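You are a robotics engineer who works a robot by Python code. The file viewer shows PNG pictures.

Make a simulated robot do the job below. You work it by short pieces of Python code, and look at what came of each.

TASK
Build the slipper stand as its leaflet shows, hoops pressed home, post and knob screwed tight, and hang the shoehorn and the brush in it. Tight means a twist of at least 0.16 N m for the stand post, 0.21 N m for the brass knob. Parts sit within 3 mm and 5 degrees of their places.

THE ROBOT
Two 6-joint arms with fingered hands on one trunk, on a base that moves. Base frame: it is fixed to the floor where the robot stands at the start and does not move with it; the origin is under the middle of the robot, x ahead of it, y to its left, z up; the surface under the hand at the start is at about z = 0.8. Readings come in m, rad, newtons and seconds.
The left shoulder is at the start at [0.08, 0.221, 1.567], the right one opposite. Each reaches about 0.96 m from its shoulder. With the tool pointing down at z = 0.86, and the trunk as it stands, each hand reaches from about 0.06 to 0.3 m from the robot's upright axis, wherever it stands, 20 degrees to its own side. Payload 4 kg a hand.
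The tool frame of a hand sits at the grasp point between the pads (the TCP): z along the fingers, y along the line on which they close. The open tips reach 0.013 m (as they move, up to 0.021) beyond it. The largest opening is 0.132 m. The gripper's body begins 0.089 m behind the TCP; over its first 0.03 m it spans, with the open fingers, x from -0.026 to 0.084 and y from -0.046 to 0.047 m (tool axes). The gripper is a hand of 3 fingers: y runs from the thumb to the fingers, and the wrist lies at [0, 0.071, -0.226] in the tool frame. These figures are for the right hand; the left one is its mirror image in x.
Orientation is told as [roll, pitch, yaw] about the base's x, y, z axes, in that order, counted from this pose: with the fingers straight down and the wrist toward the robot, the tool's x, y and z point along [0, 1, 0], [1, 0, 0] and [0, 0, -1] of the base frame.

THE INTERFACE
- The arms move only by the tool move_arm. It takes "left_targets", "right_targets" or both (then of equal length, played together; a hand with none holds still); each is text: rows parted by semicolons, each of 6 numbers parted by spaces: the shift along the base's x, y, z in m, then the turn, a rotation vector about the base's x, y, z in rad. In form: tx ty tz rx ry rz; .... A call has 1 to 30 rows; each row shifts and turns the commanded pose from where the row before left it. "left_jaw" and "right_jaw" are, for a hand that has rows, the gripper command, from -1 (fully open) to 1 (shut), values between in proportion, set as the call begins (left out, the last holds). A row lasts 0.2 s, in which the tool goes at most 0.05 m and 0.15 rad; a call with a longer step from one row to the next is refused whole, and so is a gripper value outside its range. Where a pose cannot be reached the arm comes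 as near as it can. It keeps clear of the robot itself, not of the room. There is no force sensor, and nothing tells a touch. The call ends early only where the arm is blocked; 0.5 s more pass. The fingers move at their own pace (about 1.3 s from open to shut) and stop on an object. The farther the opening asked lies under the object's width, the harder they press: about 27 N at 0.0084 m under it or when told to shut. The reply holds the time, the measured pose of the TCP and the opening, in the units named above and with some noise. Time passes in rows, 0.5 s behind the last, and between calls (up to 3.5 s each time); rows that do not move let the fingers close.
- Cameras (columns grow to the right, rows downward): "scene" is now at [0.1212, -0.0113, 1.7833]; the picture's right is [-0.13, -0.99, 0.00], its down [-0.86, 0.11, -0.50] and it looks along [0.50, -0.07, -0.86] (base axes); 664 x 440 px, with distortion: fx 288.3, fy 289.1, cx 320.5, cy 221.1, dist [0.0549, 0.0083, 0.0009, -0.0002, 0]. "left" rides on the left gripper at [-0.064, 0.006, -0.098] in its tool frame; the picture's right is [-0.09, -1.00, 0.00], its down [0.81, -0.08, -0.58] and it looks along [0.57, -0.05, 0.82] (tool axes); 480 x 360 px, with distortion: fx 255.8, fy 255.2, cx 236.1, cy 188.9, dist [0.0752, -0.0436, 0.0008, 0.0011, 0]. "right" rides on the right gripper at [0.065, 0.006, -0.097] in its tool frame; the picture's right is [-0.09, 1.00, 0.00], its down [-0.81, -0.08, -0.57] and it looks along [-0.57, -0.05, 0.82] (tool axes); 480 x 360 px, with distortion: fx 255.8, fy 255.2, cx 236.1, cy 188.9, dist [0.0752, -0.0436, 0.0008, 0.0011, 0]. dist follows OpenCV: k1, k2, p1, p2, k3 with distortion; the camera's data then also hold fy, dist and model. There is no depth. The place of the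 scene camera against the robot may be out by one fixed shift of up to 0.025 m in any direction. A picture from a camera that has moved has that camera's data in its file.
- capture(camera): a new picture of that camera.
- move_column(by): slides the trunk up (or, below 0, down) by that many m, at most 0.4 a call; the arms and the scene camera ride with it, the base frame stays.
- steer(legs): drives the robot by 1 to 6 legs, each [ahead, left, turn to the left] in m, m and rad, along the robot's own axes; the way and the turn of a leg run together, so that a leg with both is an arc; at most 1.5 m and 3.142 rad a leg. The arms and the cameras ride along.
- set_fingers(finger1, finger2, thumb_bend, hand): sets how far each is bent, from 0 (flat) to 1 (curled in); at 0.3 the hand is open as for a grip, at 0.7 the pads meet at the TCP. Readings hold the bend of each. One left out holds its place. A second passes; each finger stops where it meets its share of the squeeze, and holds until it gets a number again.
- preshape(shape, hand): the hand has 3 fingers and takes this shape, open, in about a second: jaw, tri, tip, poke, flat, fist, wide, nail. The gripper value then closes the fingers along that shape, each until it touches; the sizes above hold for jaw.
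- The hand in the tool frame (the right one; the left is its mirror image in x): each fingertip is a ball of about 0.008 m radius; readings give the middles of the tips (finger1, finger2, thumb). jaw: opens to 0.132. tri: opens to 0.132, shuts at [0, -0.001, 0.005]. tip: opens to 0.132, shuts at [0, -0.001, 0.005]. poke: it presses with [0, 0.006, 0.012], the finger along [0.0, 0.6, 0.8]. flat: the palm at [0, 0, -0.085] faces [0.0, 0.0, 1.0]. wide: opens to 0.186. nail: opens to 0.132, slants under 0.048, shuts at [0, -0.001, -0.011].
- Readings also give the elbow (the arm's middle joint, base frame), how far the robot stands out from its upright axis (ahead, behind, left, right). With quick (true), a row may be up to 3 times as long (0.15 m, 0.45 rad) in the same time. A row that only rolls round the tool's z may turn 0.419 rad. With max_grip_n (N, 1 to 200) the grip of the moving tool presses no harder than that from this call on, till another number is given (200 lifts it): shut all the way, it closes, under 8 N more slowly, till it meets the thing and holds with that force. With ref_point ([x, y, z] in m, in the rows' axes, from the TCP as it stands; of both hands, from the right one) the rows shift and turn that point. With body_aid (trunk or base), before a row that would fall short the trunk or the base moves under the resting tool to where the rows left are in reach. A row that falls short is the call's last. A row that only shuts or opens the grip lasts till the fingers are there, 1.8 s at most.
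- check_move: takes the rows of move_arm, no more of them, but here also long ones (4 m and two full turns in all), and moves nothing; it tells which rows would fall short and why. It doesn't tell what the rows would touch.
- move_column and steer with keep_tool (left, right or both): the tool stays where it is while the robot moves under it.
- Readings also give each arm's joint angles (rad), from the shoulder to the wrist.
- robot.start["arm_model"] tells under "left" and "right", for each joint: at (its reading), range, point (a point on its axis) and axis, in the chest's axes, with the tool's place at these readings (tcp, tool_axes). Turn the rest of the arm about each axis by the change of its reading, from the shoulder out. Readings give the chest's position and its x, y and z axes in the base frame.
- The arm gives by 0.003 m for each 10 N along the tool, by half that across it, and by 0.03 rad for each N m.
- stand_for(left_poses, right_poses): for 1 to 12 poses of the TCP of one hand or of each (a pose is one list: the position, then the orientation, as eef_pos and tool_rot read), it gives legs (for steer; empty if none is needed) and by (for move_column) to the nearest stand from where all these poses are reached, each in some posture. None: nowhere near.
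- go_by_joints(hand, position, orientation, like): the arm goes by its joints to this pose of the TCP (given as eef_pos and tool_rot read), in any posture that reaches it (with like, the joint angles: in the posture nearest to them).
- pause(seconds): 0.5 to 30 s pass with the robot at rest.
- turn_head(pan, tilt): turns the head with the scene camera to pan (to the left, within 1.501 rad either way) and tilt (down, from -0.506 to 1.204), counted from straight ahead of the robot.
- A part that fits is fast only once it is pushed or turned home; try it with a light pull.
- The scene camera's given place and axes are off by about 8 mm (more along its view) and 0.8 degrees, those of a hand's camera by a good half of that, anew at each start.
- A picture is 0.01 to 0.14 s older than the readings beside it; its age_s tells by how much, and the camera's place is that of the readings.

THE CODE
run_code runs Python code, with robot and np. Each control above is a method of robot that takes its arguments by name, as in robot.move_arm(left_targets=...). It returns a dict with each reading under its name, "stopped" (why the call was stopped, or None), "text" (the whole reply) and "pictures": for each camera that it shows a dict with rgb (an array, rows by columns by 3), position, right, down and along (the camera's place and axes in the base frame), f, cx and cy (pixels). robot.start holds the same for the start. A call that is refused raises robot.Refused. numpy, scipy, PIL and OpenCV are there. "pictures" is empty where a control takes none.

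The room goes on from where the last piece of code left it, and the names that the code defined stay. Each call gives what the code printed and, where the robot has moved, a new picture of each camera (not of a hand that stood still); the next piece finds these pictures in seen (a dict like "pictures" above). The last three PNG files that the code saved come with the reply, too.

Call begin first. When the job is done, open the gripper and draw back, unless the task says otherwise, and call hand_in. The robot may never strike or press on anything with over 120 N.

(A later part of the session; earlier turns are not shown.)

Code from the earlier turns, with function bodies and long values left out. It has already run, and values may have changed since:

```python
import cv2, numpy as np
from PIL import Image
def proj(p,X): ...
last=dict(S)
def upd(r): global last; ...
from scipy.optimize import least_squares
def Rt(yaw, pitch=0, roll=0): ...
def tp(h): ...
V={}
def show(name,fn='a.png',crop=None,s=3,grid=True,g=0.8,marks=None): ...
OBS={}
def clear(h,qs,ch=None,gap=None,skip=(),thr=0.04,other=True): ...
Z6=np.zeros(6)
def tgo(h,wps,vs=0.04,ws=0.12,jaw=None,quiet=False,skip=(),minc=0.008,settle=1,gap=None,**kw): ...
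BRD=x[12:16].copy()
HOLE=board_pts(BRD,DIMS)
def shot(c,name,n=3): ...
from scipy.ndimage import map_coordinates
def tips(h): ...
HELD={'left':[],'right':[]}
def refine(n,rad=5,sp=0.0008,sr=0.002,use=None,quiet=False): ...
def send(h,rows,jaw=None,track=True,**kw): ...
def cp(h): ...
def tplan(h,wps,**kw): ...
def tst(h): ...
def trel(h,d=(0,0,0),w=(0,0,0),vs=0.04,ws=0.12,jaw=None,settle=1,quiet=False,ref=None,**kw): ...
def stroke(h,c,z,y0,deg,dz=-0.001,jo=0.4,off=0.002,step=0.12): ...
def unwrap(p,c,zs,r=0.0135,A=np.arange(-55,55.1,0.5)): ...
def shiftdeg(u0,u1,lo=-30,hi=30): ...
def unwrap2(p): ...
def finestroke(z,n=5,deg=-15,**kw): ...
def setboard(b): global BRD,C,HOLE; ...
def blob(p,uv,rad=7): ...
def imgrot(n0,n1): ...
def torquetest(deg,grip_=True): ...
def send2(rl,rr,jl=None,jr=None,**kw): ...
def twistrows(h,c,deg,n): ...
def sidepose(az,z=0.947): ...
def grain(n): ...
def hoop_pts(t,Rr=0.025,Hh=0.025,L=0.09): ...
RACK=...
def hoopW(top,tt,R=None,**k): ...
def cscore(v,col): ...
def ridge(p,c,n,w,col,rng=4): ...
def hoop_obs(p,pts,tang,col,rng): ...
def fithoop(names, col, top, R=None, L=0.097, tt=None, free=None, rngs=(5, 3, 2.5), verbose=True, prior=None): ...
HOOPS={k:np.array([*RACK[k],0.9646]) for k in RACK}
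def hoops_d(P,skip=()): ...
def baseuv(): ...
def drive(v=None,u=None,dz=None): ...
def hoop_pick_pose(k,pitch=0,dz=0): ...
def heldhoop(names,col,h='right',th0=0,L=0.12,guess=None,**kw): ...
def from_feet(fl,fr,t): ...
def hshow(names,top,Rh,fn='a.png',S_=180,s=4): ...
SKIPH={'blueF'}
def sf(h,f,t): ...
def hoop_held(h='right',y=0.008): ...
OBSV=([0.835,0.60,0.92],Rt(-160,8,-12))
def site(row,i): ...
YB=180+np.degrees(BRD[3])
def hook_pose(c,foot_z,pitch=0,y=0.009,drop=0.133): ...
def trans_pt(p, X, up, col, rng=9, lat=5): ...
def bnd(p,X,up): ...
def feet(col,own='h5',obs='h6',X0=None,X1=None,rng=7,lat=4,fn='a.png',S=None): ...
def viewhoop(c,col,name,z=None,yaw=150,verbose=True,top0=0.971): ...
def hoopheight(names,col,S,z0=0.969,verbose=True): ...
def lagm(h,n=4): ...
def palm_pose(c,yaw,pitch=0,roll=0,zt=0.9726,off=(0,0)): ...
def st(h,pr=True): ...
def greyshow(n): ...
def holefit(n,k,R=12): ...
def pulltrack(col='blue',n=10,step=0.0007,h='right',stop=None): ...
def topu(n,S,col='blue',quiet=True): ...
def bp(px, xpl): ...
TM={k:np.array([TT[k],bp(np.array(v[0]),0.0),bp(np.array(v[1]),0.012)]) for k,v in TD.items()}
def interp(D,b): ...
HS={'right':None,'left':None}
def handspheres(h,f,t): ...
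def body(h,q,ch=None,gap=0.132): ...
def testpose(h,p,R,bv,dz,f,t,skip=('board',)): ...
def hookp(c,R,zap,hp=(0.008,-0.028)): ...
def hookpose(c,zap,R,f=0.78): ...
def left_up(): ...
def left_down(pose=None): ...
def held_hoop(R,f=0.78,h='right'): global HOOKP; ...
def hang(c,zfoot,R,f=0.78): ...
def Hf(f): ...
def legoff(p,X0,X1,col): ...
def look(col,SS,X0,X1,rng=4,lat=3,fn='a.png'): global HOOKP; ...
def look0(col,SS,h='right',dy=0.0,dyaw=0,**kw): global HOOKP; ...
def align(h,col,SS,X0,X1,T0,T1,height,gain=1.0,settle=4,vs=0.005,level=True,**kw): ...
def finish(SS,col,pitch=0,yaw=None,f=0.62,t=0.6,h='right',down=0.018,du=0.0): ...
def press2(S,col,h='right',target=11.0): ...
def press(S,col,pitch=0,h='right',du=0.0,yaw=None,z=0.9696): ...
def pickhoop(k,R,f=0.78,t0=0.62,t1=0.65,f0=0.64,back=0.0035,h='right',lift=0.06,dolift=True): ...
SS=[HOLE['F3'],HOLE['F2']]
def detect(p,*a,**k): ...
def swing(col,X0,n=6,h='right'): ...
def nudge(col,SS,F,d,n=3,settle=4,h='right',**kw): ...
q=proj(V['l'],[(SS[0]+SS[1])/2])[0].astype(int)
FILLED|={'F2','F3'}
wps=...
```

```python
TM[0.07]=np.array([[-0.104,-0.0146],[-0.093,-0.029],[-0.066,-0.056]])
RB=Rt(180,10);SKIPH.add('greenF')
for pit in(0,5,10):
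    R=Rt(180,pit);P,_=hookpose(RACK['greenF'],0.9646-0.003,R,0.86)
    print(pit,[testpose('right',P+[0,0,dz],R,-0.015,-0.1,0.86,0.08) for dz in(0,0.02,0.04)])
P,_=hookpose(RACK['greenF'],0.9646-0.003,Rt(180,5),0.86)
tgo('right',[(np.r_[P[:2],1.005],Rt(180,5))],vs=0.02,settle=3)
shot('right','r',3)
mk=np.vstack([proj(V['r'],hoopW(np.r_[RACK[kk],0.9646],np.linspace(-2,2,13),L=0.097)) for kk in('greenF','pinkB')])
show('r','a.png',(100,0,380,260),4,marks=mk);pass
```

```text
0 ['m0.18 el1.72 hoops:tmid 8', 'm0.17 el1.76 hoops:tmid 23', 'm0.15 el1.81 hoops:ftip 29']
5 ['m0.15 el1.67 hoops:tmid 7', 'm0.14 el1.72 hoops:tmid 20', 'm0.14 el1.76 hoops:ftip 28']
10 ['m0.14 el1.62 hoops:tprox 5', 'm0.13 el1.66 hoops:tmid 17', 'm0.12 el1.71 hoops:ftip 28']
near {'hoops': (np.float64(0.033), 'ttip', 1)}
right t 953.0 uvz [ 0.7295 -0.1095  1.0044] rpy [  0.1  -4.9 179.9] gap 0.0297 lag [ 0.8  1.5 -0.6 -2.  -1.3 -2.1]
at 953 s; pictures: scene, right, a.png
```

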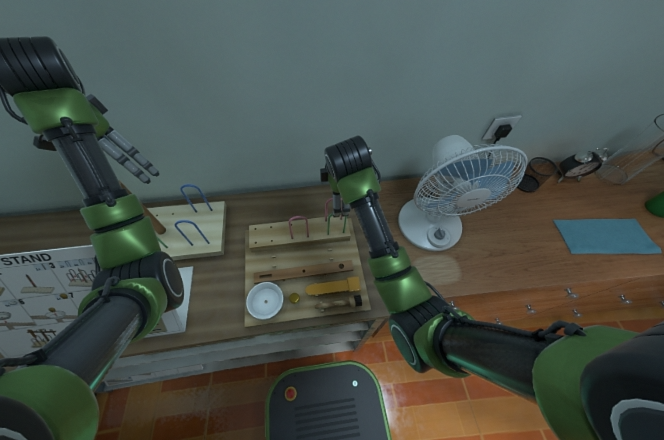

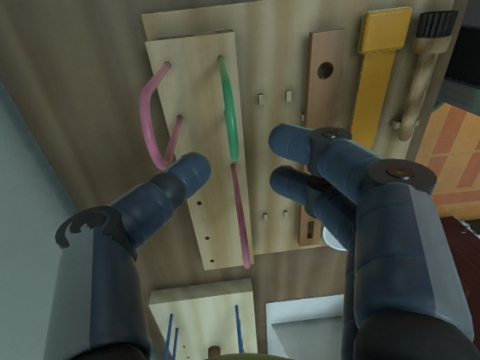

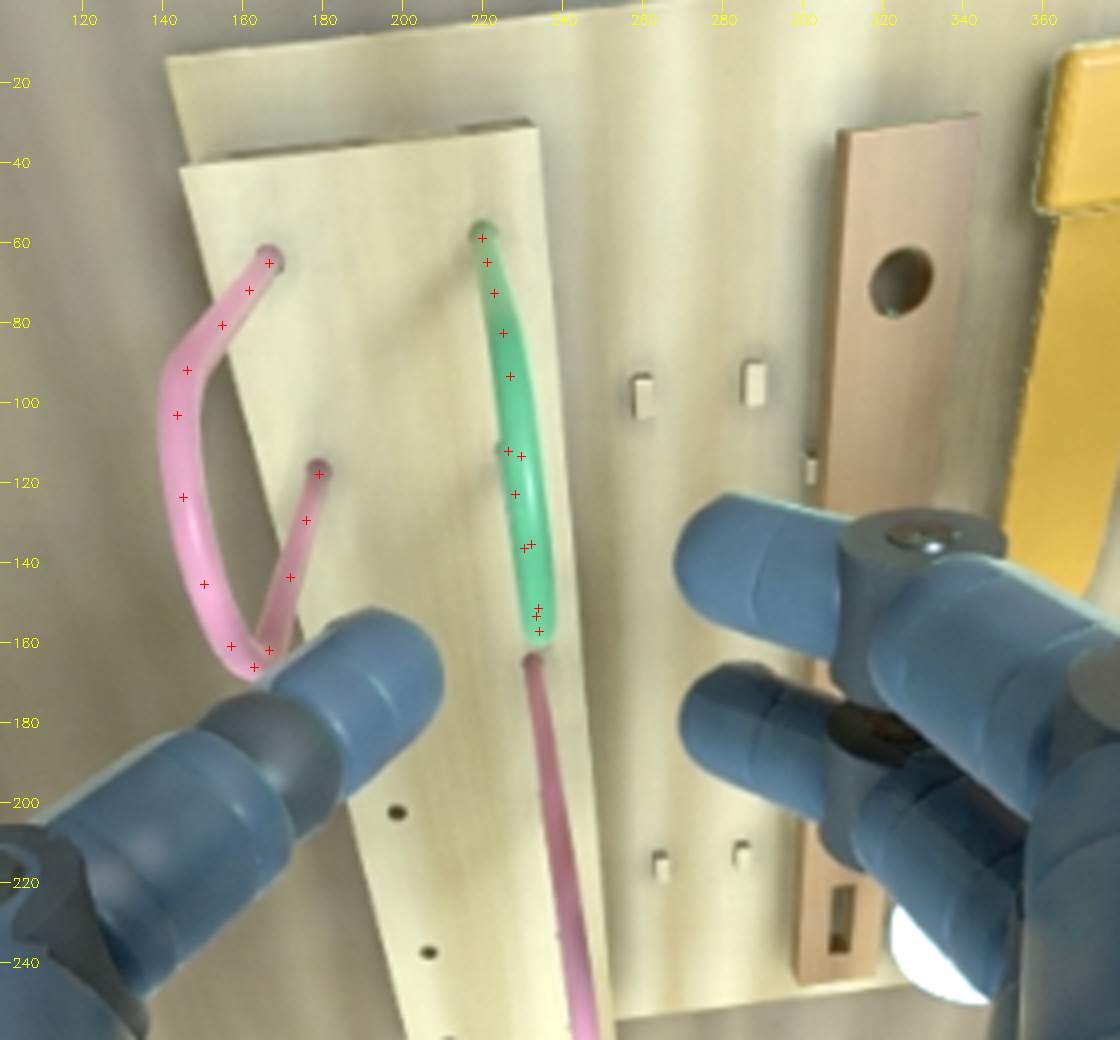

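```python
sf('right',0.64,0.05);sf('right',0.64,0.05)
if last['right_bend'][2]>0.15: sf('right',0.64,0.05)
pickhoop('greenF',Rt(180,5),f=0.86,t0=0.05,t1=0.05,back=0.001,lift=0.075)
```

```text
tips [[0.0113, 0.0183, 0.0051], [-0.0123, 0.018, 0.0054], [0.0001, -0.0584, 0.0044]] [0.64, 0.64, 0.4] 0.0631
  tips [[0.0113, 0.0183, 0.0051], [-0.0123, 0.018, 0.0054], [-0.0002, -0.0774, 0.0006]] [0.64, 0.64, 0.34] 0.0815
  tips [[0.0113, 0.0183, 0.0051], [-0.0123, 0.018, 0.0054], [-0.0007, -0.087, -0.0024]] [0.64, 0.64, 0.31] 0.0915
[ 0.4  1.2 -2.4 -2.3 -1.  -1. ]
  tips [[0.0113, 0.0183, 0.0051], [-0.0123, 0.018, 0.0054], [-0.0001, -0.0982, -0.0111]] [0.64, 0.64, 0.1] 0.1042
near {'hoops': (np.float64(0.005), 'tmid', 5)}
right t 964.1 uvz [ 0.728  -0.1108  0.9242] rpy [  0.1  -4.9 179.9] gap 0.1043 lag [ 0.3  0.2 -0.9 -2.  -1.3 -2.2]
  tips [[0.0122, 0.0032, 0.0003], [-0.0116, 0.0016, 0.0015], [-0.0001, -0.0982, -0.0111]] [0.73, 0.73, 0.1] 0.0887
  tips [[0.0121, -0.0064, -0.0066], [-0.0125, -0.0071, -0.006], [-0.0001, -0.0982, -0.0111]] [0.79, 0.79, 0.1] 0.0783
  tips [[0.0113, -0.0128, -0.0136], [-0.0124, -0.0132, -0.0138], [-0.0001, -0.0982, -0.0111]] [0.84, 0.84, 0.1] 0.0716
right t 976.0 uvz [ 0.7282 -0.1123  0.9999] rpy [  0.1  -4.9 179.9] gap 0.0715 lag [-0.7 -1.1 -0.1 -1.2 -0.2 -1.5]
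  tips [[0.0125, -0.014, -0.0181], [-0.0115, -0.0145, -0.0183], [-0.0001, -0.0982, -0.0111]] [0.85, 0.85, 0.1] 0.0715
at 976 s; pictures: scene, right, a.png
```

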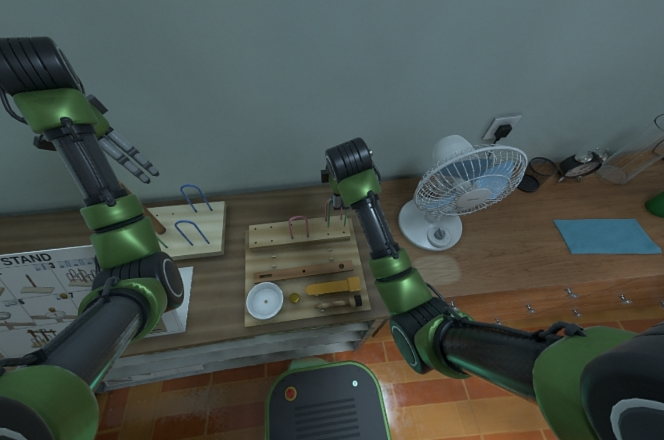

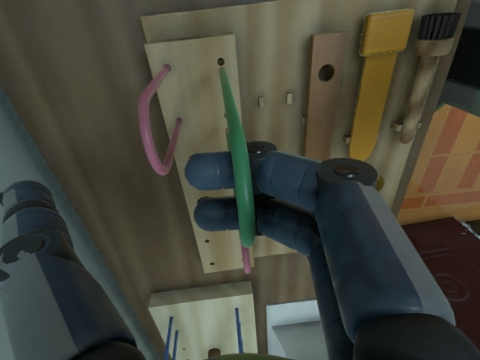

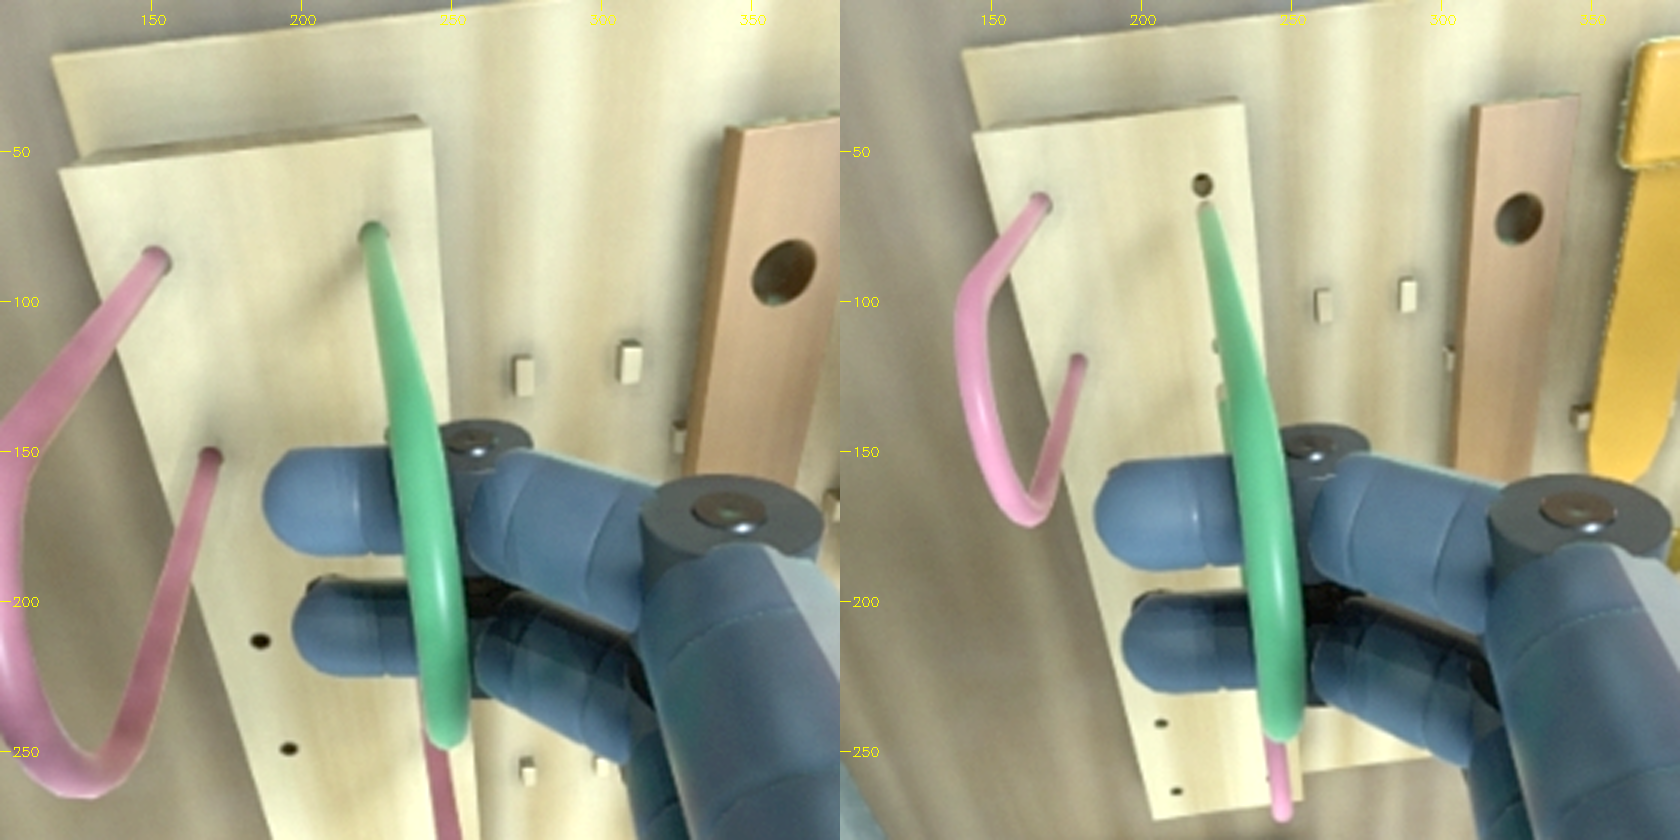

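```python
tgo('right',[(np.r_[cp('right')[0][:2],1.04],Rt(180,5))],vs=0.012,quiet=True)
for i in range(5):
    upd(robot.set_fingers(thumb_bend=0.66,hand='right'));tips('right')
    if last['right_bend'][2]>0.62: break
tgo('right',[(np.r_[cp('right')[0][:2],1.13],Rt(180,5)),([0.82,-0.105,1.135],Rt(YB,7))],vs=0.015,quiet=True);tips('right')
tgo('left',[([0.82,0.26,1.17],Rt(-148,0,-6))],vs=0.04)
drive(v=0.46);tst('right');tips('right')
RB=Rt(YB,10);SS=[HOLE['B2'],HOLE['B3']];held_hoop(RB,0.86)
P,_=hang(site('B',1),BRD[2]+0.02,RB,0.86);print(P)
tplan('right',[([0.875,0.39,1.135],RB),(np.r_[P[:2],1.12],RB),(P,RB)],vs=0.015);pass
```

```text
tips [[0.0122, -0.0163, -0.0195], [-0.0121, -0.0163, -0.0192], [-0.0003, -0.0808, 0.0012]] [0.87, 0.86, 0.29] 0.0538
  tips [[0.0122, -0.0163, -0.0195], [-0.0123, -0.0155, -0.0179], [0.0003, -0.0592, 0.0072]] [0.86, 0.86, 0.34] 0.0366
  tips [[0.0122, -0.0163, -0.0195], [-0.0119, -0.0148, -0.0194], [-0.0002, -0.0422, 0.0088]] [0.86, 0.86, 0.37] 0.025
  tips [[0.0107, -0.0144, -0.0182], [-0.0115, -0.0149, -0.0171], [0.0, -0.0293, 0.009]] [0.86, 0.86, 0.64] 0.0171
  tips [[0.0117, -0.0166, -0.0183], [-0.0116, -0.0158, -0.0193], [-0.0001, -0.0279, 0.008]] [0.86, 0.86, 0.64] 0.0163
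left t 987.0 uvz [0.8194 0.2594 1.1682] rpy [   4.8   -3.  -147.9] gap 0.1308 lag [-0.6 -0.6 -1.8  6.  -0.3  4.5]
base [0.1832 0.4564 1.4681] heading -0.24
right t 990.9 uvz [0.8208 0.3662 1.1332] rpy [  0.3  -7.  178.7] gap 0.0163 lag [ 0.4 -0.  -0.5 -1.1 -0.7 -0.3]
  tips [[0.0117, -0.0166, -0.0183], [-0.0116, -0.0158, -0.0193], [-0.0001, -0.0279, 0.008]] [0.86, 0.86, 0.64] 0.0163
[0.8797 0.4395 0.9713]
plan rows 18 err 0.0000 margin 0.08 q [-0.3381  0.7511  0.      0.8882 -0.1936 -1.1511 -2.7537] {'wall': (np.float64(0.021), 'palm', 7), 'post': (np.float64(0.013), 'fprox', 17), 'board': (np.float64(0.018), 'held', 17)}
at 991 s; pictures: scene, right, left
```

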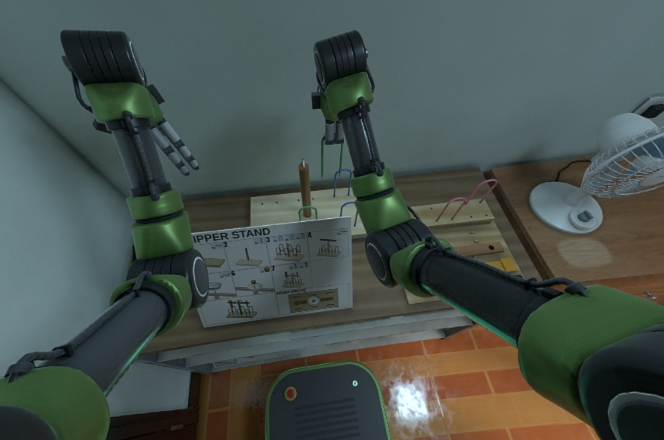

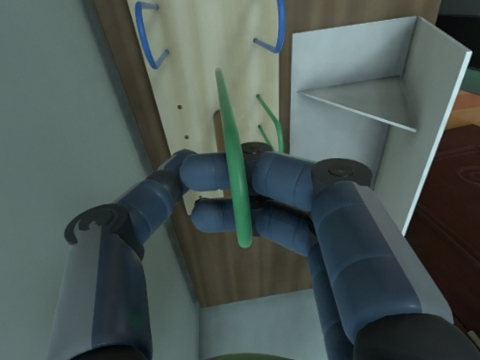

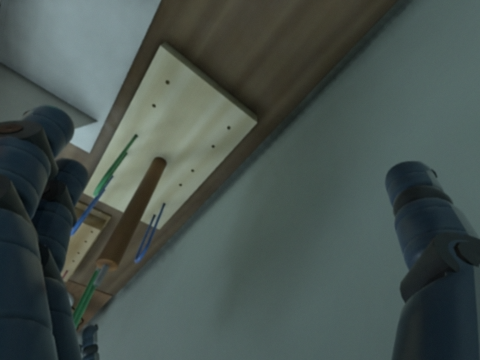

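```python
tgo('right',[([0.875,0.39,1.135],RB),(np.r_[P[:2],1.12],RB),(P,RB)],vs=0.01,settle=2);tips('right')
tgo('left',[([0.83,0.66,1.15],Rt(-152,4,-8)),([0.835,0.64,1.05],OBSV[1]),([0.835,0.61,0.92],OBSV[1])],vs=0.04,settle=2)
upd(robot.pause(seconds=6))
F_=look0('green',SS,fn='b.png',dy=-0.001);print(swing('green',F_[0],4))
Image.fromarray(np.hstack([show('h5',None,None,2),show('h6',None,None,2)])).save('a.png')
```

```text
near {'wall': (np.float64(0.021), 'palm', 11), 'post': (np.float64(0.013), 'fprox', 26), 'board': (np.float64(0.018), 'held', 26)}
right t 996.9 uvz [0.8806 0.4392 0.9714] rpy [  0.2  -9.8 178.7] gap 0.0163 lag [ 0.9 -0.3  0.1 -0.5 -3.5 -1.7]
  tips [[0.0117, -0.0166, -0.0183], [-0.0116, -0.0158, -0.0193], [-0.0001, -0.0279, 0.008]] [0.86, 0.86, 0.64] 0.0163
near {'leaf': (np.float64(0.038), 'fore', 8)}
left t 999.2 uvz [0.8338 0.6088 0.9218] rpy [   8.8  -11.6 -160.1] gap 0.1308 lag [-1.2 -1.2  1.8 -4.  -2.1  0.2]
no holes h5
hook y -0.0013 feet-holes mm [ 0.5 -0.6 20.6] [ 0.8 -0.6 20.7] lean deg [ 0.9 -0.1] len 0.1214 res 0.11 sc [0.22 0.43 0.48]
[-1.4 -1.4 -0.2 -0.3]
at 1007 s; pictures: scene, right, left, b.png, a.png
```

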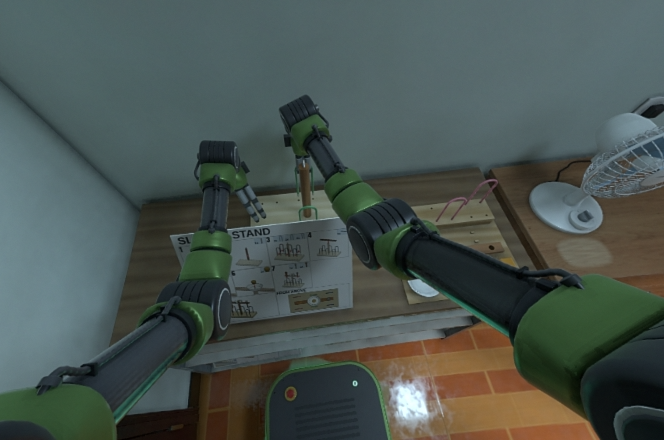

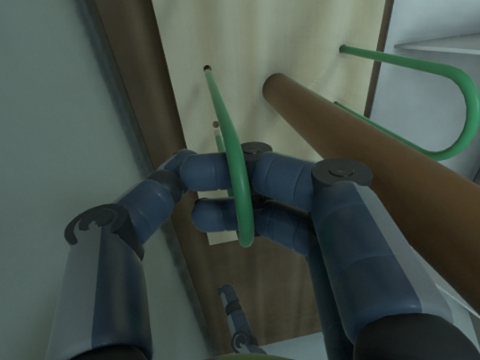

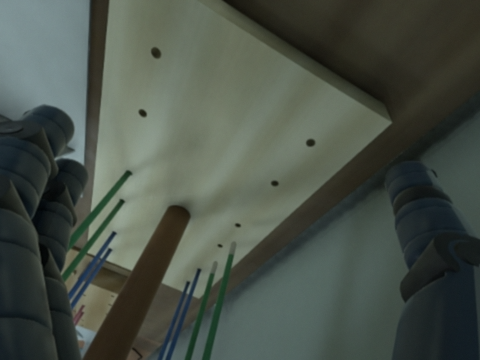

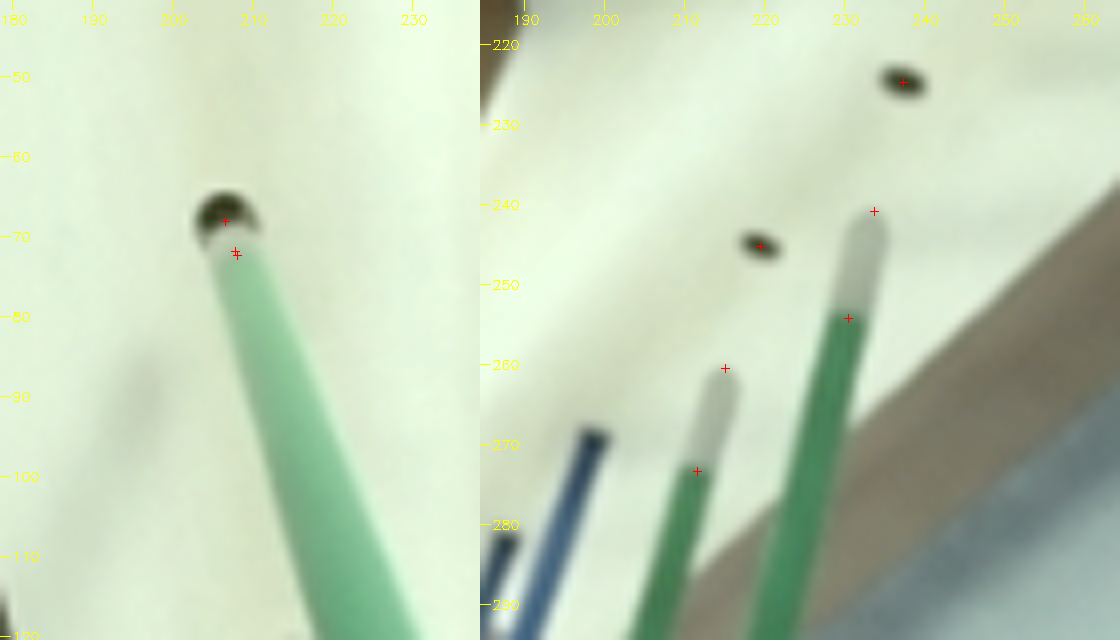

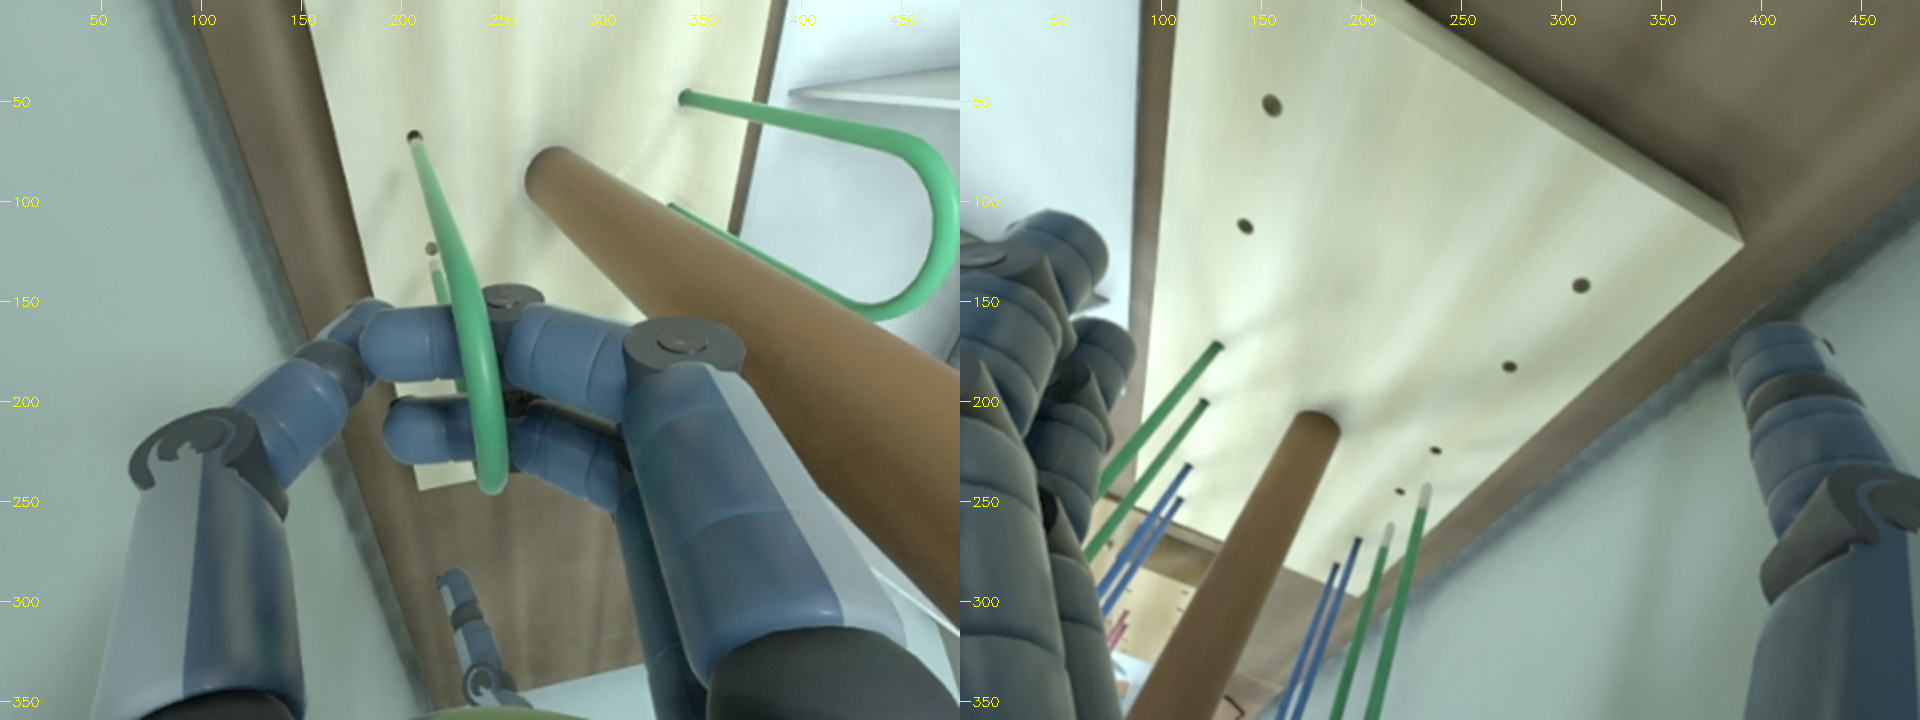

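```python
F_=nudge('green',SS,F_,(0,0.5,-17.5),n=9,settle=20);print(swing('green',F_[0],4))
```

```text
hook y -0.0019 feet-holes mm [1.5 0.7 4. ] [1.7 0.7 4. ] lean deg [0.5 0. ] len 0.1209 res 0.06 sc [0.21 0.39 0.45]
[0.8 0.5 0.7 0.9]
at 1014 s; pictures: scene, right, a.png
```

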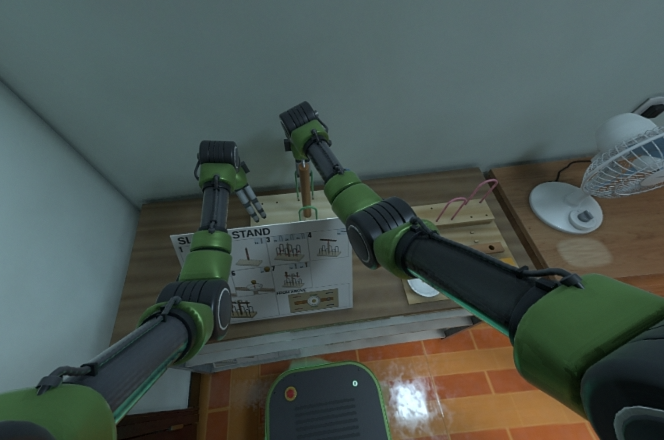

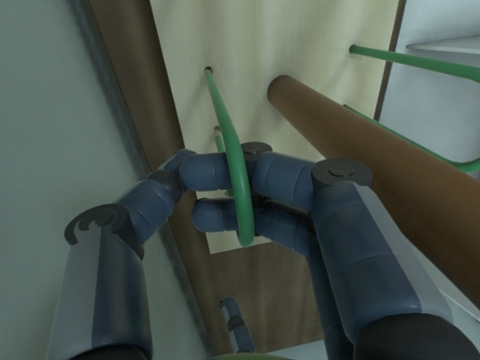

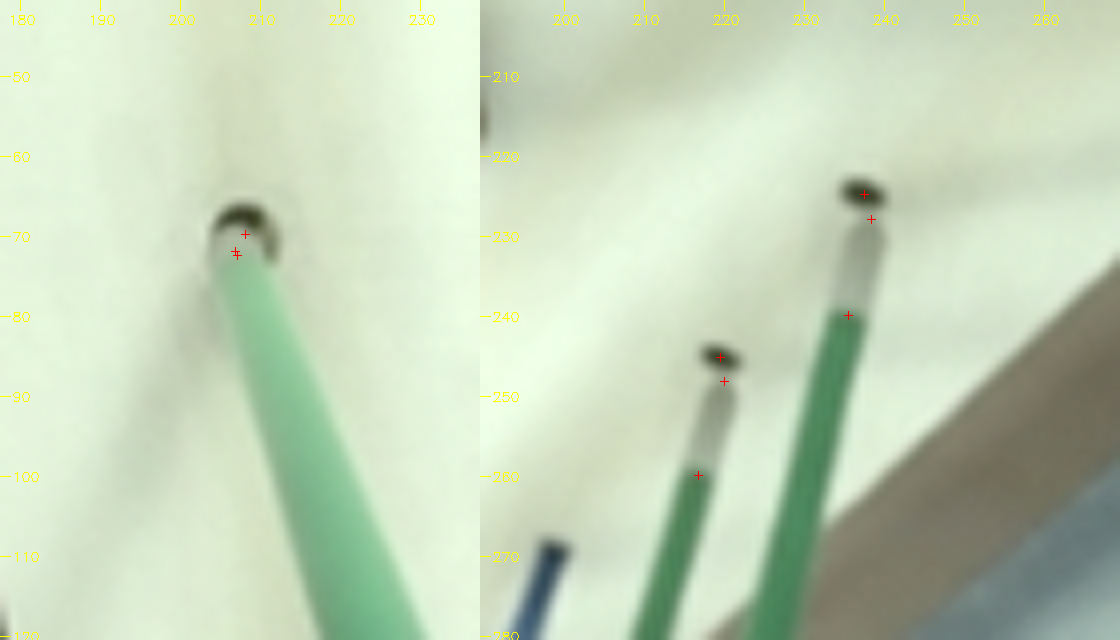

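```python
F_=nudge('green',SS,F_,(-1.3,-0.8,-1),n=3,settle=6)
```

```text
no holes h5
hook y -0.0011 feet-holes mm [-0.3  0.8  3.4] [-0.2  0.8  3.5] lean deg [ 0.4 -0.1] len 0.1207 res 0.1 sc [0.21 0.39 0.43]
at 1016 s; pictures: scene, a.png
```

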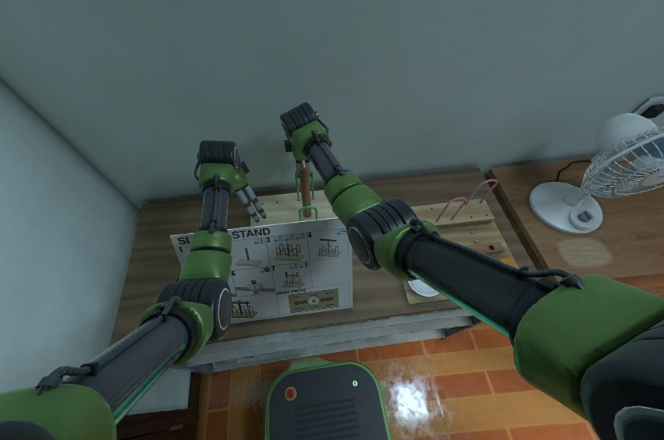

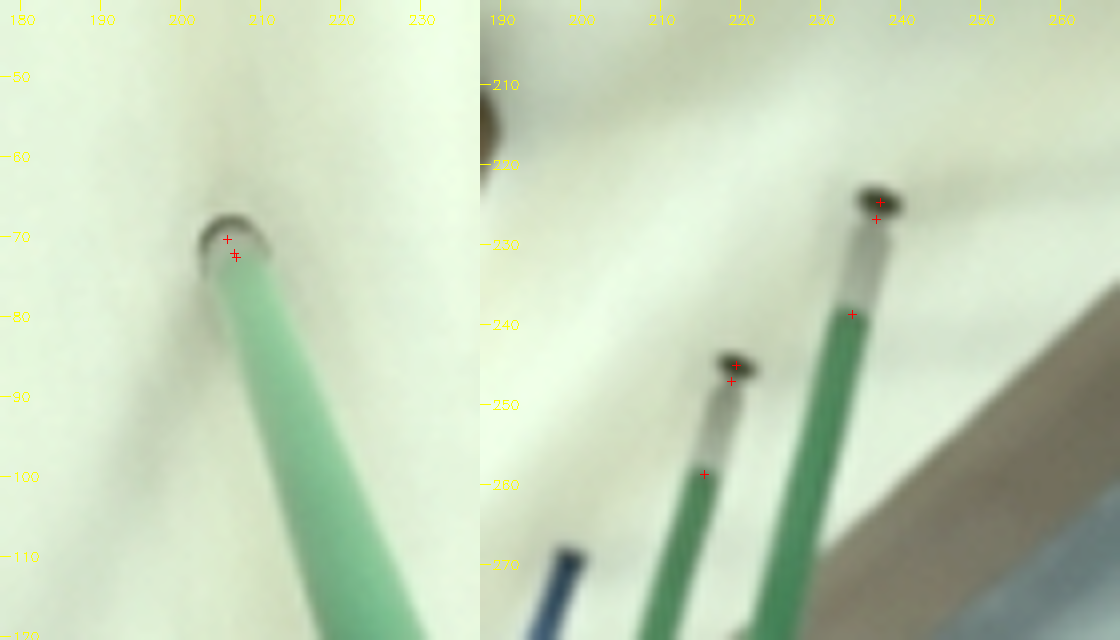

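```python
F_=nudge('green',SS,F_,(0,-0.1,-8),n=6);tips('right')
HS['right']=(0.67,0.58);print(clear('right',[last['right_joint angles']],skip=('board','table')));HS['right']=None
```

```text
no holes h5
hook y -0.0016 feet-holes mm [-0.6 -0.8 -5.3] [ 0.7 -0.8 -5.2] lean deg [ 0.2 -0.2] len 0.1215 res 0.81 sc [0.2  0.37 0.41]
  tips [[0.0117, -0.0166, -0.0183], [-0.0116, -0.0158, -0.0193], [-0.0001, -0.0279, 0.008]] [0.86, 0.86, 0.64] 0.0163
{'wall': (np.float64(0.026), 'tmid', 0), 'post': (np.float64(-0.0), 'fprox', 0)}
at 1018 s; pictures: scene, right, a.png
```

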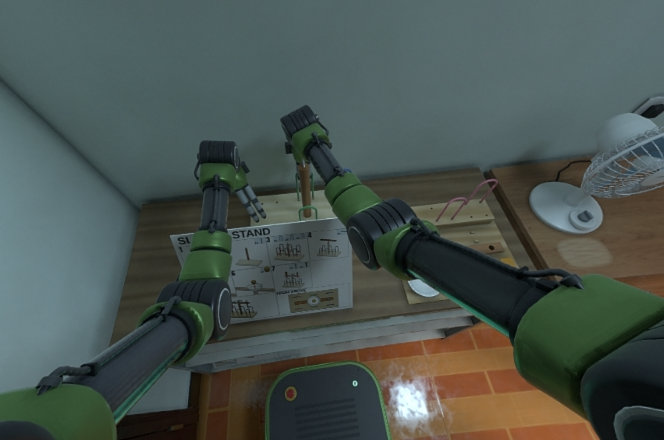

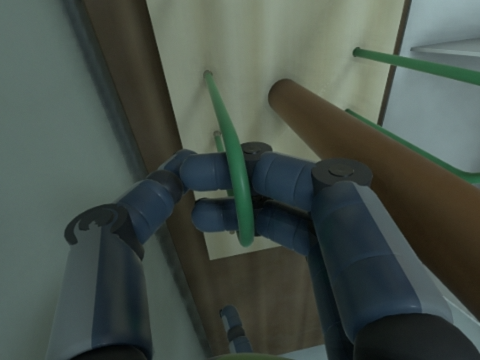

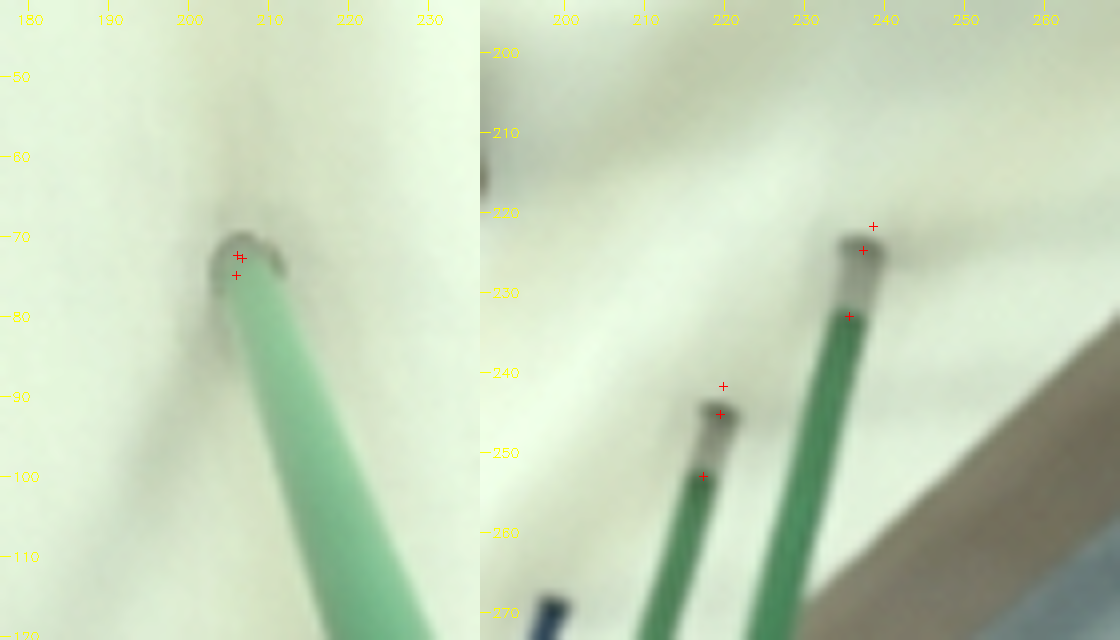

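```python
def handclear(h,p,R,f,t,keys=('post','wall','leaf')):
    S_=handspheres(h,f,t);Pp=np.array([p+R@x for x,r,n in S_]);rr=np.array([r for x,r,n in S_]);o={}
    for k in keys:
        d=OBS[k](Pp)-rr;o[k]=(round(float(d.min())*1000,1),S_[d.argmin()][2])
    return o
trel('right',(0,0,-0.017),vs=0.003,quiet=True,settle=2)
shot('left','l',3);q=proj(V['l'],[(SS[0]+SS[1])/2])[0].astype(int);show('l','a.png',(q[0]-30,q[1]-30,q[0]+30,q[1]+40),8)
trel('right',(0.003,0,0),vs=0.002,quiet=True)
print(handclear('right',*tp('right'),0.67,0.58))
HELD['right']=[];sf('right',0.76,0.6);sf('right',0.68,0.58);sf('right',0.68,0.58)
FILLED|={'B2','B3'}
shot('right','r',3);print('loose lean',topu('r',SS,'green'));show('r','b.png',None,2)
R=Rt(YB,10);p=np.r_[site('B',1)[:2],0.9696]-0.0062*R[:,2];print(handclear('right',p,R,0.66,0.58))
```

```text
{'post': (7.4, 'fprox'), 'wall': (17.9, 'tmid'), 'leaf': (193.4, 'palm')}
  tips [[0.0119, -0.008, -0.01], [-0.0115, -0.0077, -0.0108], [0.0001, -0.0262, 0.0047]] [0.8, 0.81, 0.6] 0.0106
  tips [[0.0122, 0.0034, -0.0013], [-0.0121, 0.0038, -0.0019], [0.0002, -0.0297, 0.0041]] [0.73, 0.73, 0.57] 0.022
  tips [[0.0116, 0.0103, 0.0048], [-0.012, 0.009, 0.0028], [0.0002, -0.0297, 0.0041]] [0.69, 0.7, 0.57] 0.0272
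no holes r
loose lean [3.4 3.4 3.6 3.9]
{'post': (8.4, 'fprox'), 'wall': (16.2, 'tmid'), 'leaf': (183.7, 'fprox')}
at 1028 s; pictures: scene, right, a.png, b.png
```

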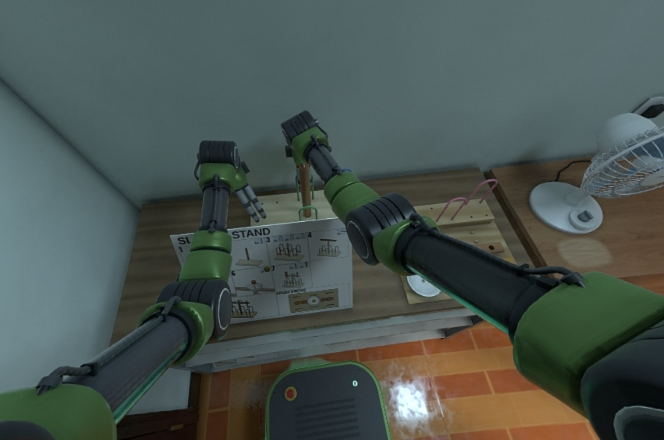

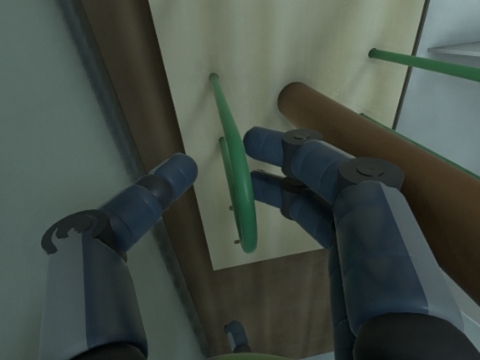

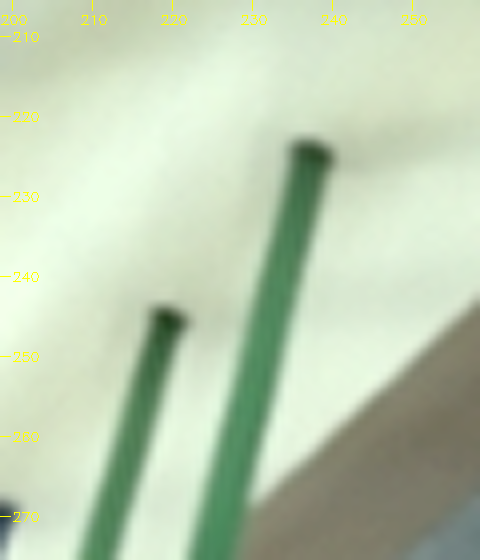

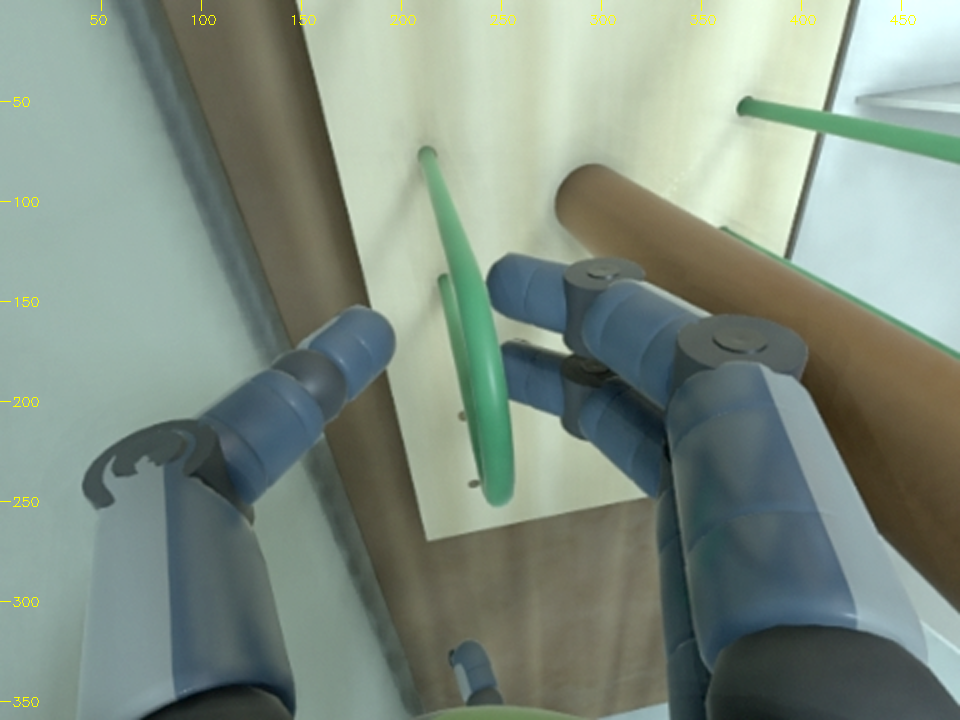

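```python
sf('right',0.67,0.58)
press(SS,'green',pitch=10)
show('r','a.png',None,2);pass
```

```text
tips [[0.0124, 0.013, 0.0049], [-0.0119, 0.0123, 0.0049], [0.0002, -0.0297, 0.0041]] [0.67, 0.67, 0.57] 0.0294
cmd z 0.9757 meas 0.9785 lag [-0.9  0.6  2.8  2.2 -2.6 -1. ] tips y [ 2.5  1.8 -5.1] z [5.  4.7 0.4]
cmd z 0.9687 meas 0.9783 lag [-0.7  0.7  9.6  2.9 -3.1 -1.1] tips y [ 3.   1.8 -4.8] z [5.5 4.7 0.4]
cmd z 0.9670 meas 0.9787 lag [-0.6  0.8 11.7  1.6 -3.1 -0.5] tips y [ 3.   1.8 -4.8] z [5.5 4.7 0.4]
pressed [1.8 1.7 1.8 1.9]
cmd z 0.9915 meas 0.9928 lag [ 0.5  0.   1.3  0.7 -3.4 -0.3] tips y [-2.3 -1.3 -2.1] z [ 2.5  2.8 -0.7]
no holes r
released [-1.5 -1.3 -1.3 -0.9]
at 1039 s; pictures: scene, right, a.png
```

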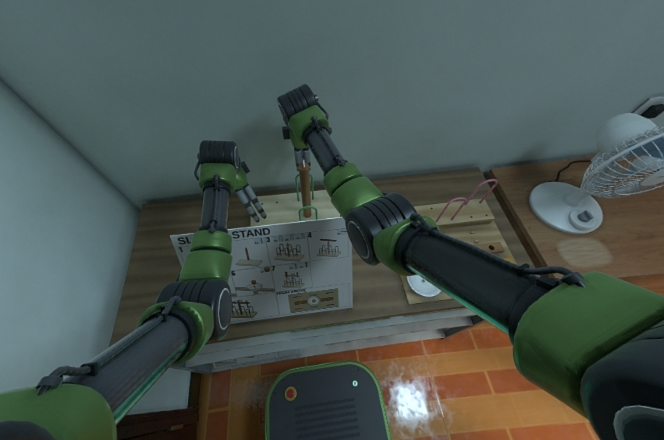

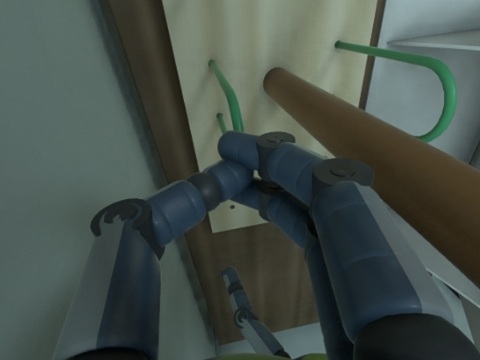

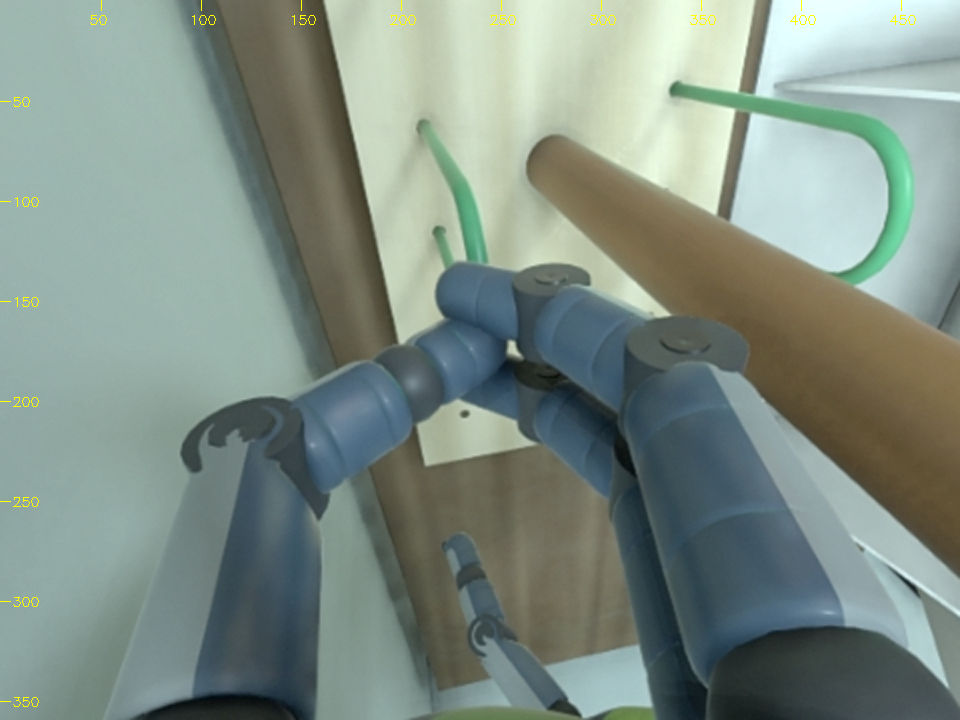

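```python
HOOPS['B1']=np.r_[site('B',1)[:2],0.9696]
tgo('right',[([0.886,0.44,1.06],Rt(YB,10)),([0.87,0.40,1.14],Rt(YB,7)),([0.80,0.365,1.14],Rt(180,0))],vs=0.02,minc=0.003)
COL={0:'blue',1:'green',2:'pink'}
def leanall(n,keys,zs=np.arange(0.012,0.11,0.006)):
    p=V[n];im=np.asarray(p['rgb']).astype(float);H,W=im.shape[:2];res={}
    for k in keys:
        row,i=k[0],int(k[1]);o=[]
        for leg in(0,1):
            Hh=HOLE[row+str(2*i+leg)];D=[];off=0;sl=0
            for z in zs:
                A=Hh+[0,0,z];ss=np.linspace(-5.5,5.5,45)+off;pts=proj(p,A+ss[:,None]*np.array([0.001,0,0]))
                if pts.min()<2 or pts[:,0].max()>W-3 or pts[:,1].max()>H-3: break
                v=np.stack([map_coordinates(im[...,c_],[pts[:,1],pts[:,0]],order=1) for c_ in range(3)],-1);sc=cscore(v,COL[i]);thr=0.5*(sc.max()+max(sc[0],sc[-1]))
                if sc.max()-max(sc[0],sc[-1])<0.06: continue
                w=np.clip(sc-thr,0,None);off=(w*ss).sum()/w.sum();D.append((z,off))
            D=np.array(D)
            if len(D)>=5:
                s=least_squares(lambda x:x[0]+x[1]*D[:,0]/0.138-D[:,1],[0,0],loss='soft_l1',f_scale=0.15);o.append('%.1f(@%.1f n%d)'%(s.x[1],s.x[0],len(D)))
            else: o.append('--')
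        res[k]=o
    return res
shot('left','l',6);refine('l');print(leanall('l',['F0','B0','F1','B1']));show('l','a.png',None,2);pass
```

```text
near {'wall': (np.float64(0.015), 'palm', 0), 'post': (np.float64(0.015), 'fprox', 0), 'hoops': (np.float64(0.024), 'ttip', 0)}
right t 1042.1 uvz [0.8004 0.3655 1.1405] rpy [  -0.2    0.1 -179.8] gap 0.0001 lag [ 0.4  0.5  0.5  3.  -2.   3.7]
l holes 4 shift [ 1.1  0.3 -0. ] [-0.3 -0.3  4. ] res 0.09
{'F0': ['-0.0(@0.3 n12)', '-0.1(@0.2 n13)'], 'B0': ['-0.5(@0.4 n15)', '-0.1(@0.2 n16)'], 'F1': ['-0.1(@0.4 n14)', '-0.1(@-0.3 n14)'], 'B1': ['-0.2(@-0.2 n17)', '-0.2(@0.4 n17)']}
at 1042 s; pictures: scene, right, a.png
```

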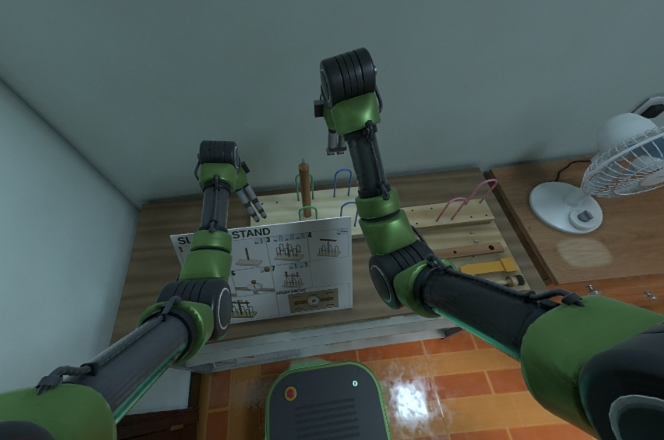

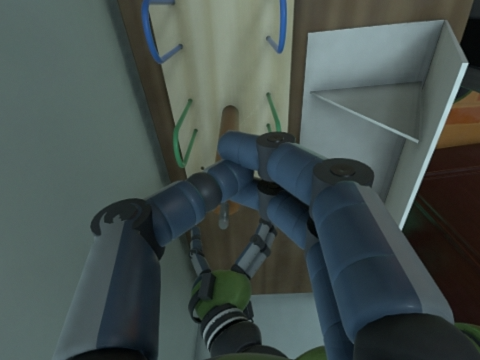

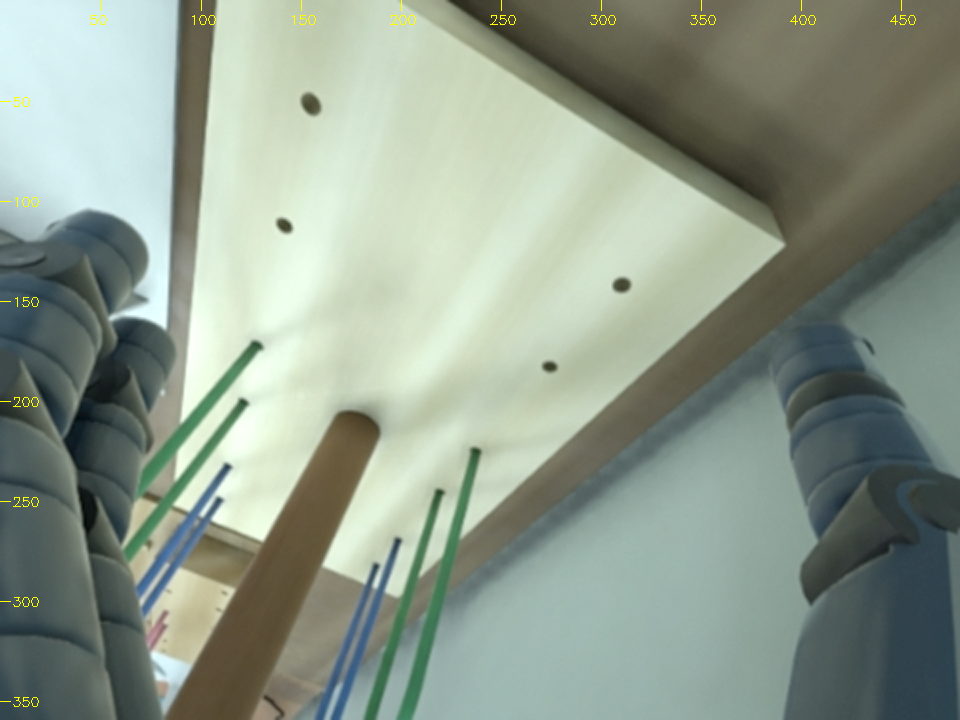

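```python
tgo('left',[([0.835,0.64,1.05],OBSV[1]),([0.83,0.68,1.15],Rt(-152,4,-8)),([0.82,0.73,1.17],Rt(-148,0,-6))],vs=0.04,quiet=True)
send('right',[Z6],jaw=0.55);send('right',[Z6],max_grip_n=4)
drive(v=-0.012)
P,_=hookpose(RACK['pinkB'],0.9646-0.003,Rt(180),0.86)
tgo('right',[(np.r_[P[:2],1.005],Rt(180))],vs=0.03,settle=3)
shot('right','r',3)
mk=np.vstack([proj(V['r'],hoopW(np.r_[RACK[kk],0.9646],np.linspace(-2,2,13),L=0.097)) for kk in('pinkB',)])
show('r','a.png',(100,0,380,260),4,marks=mk);pass
```

```text
base [ 0.1838 -0.0118  1.468 ] heading -0.12
near {'hoops': (np.float64(0.032), 'ttip', 4)}
right t 1051.6 uvz [ 0.7794 -0.111   1.0056] rpy [  -0.2    0.  -179.7] gap 0.0283 lag [-1.2  0.   0.6  3.   0.   5.7]
at 1052 s; pictures: scene, right, left, a.png
```

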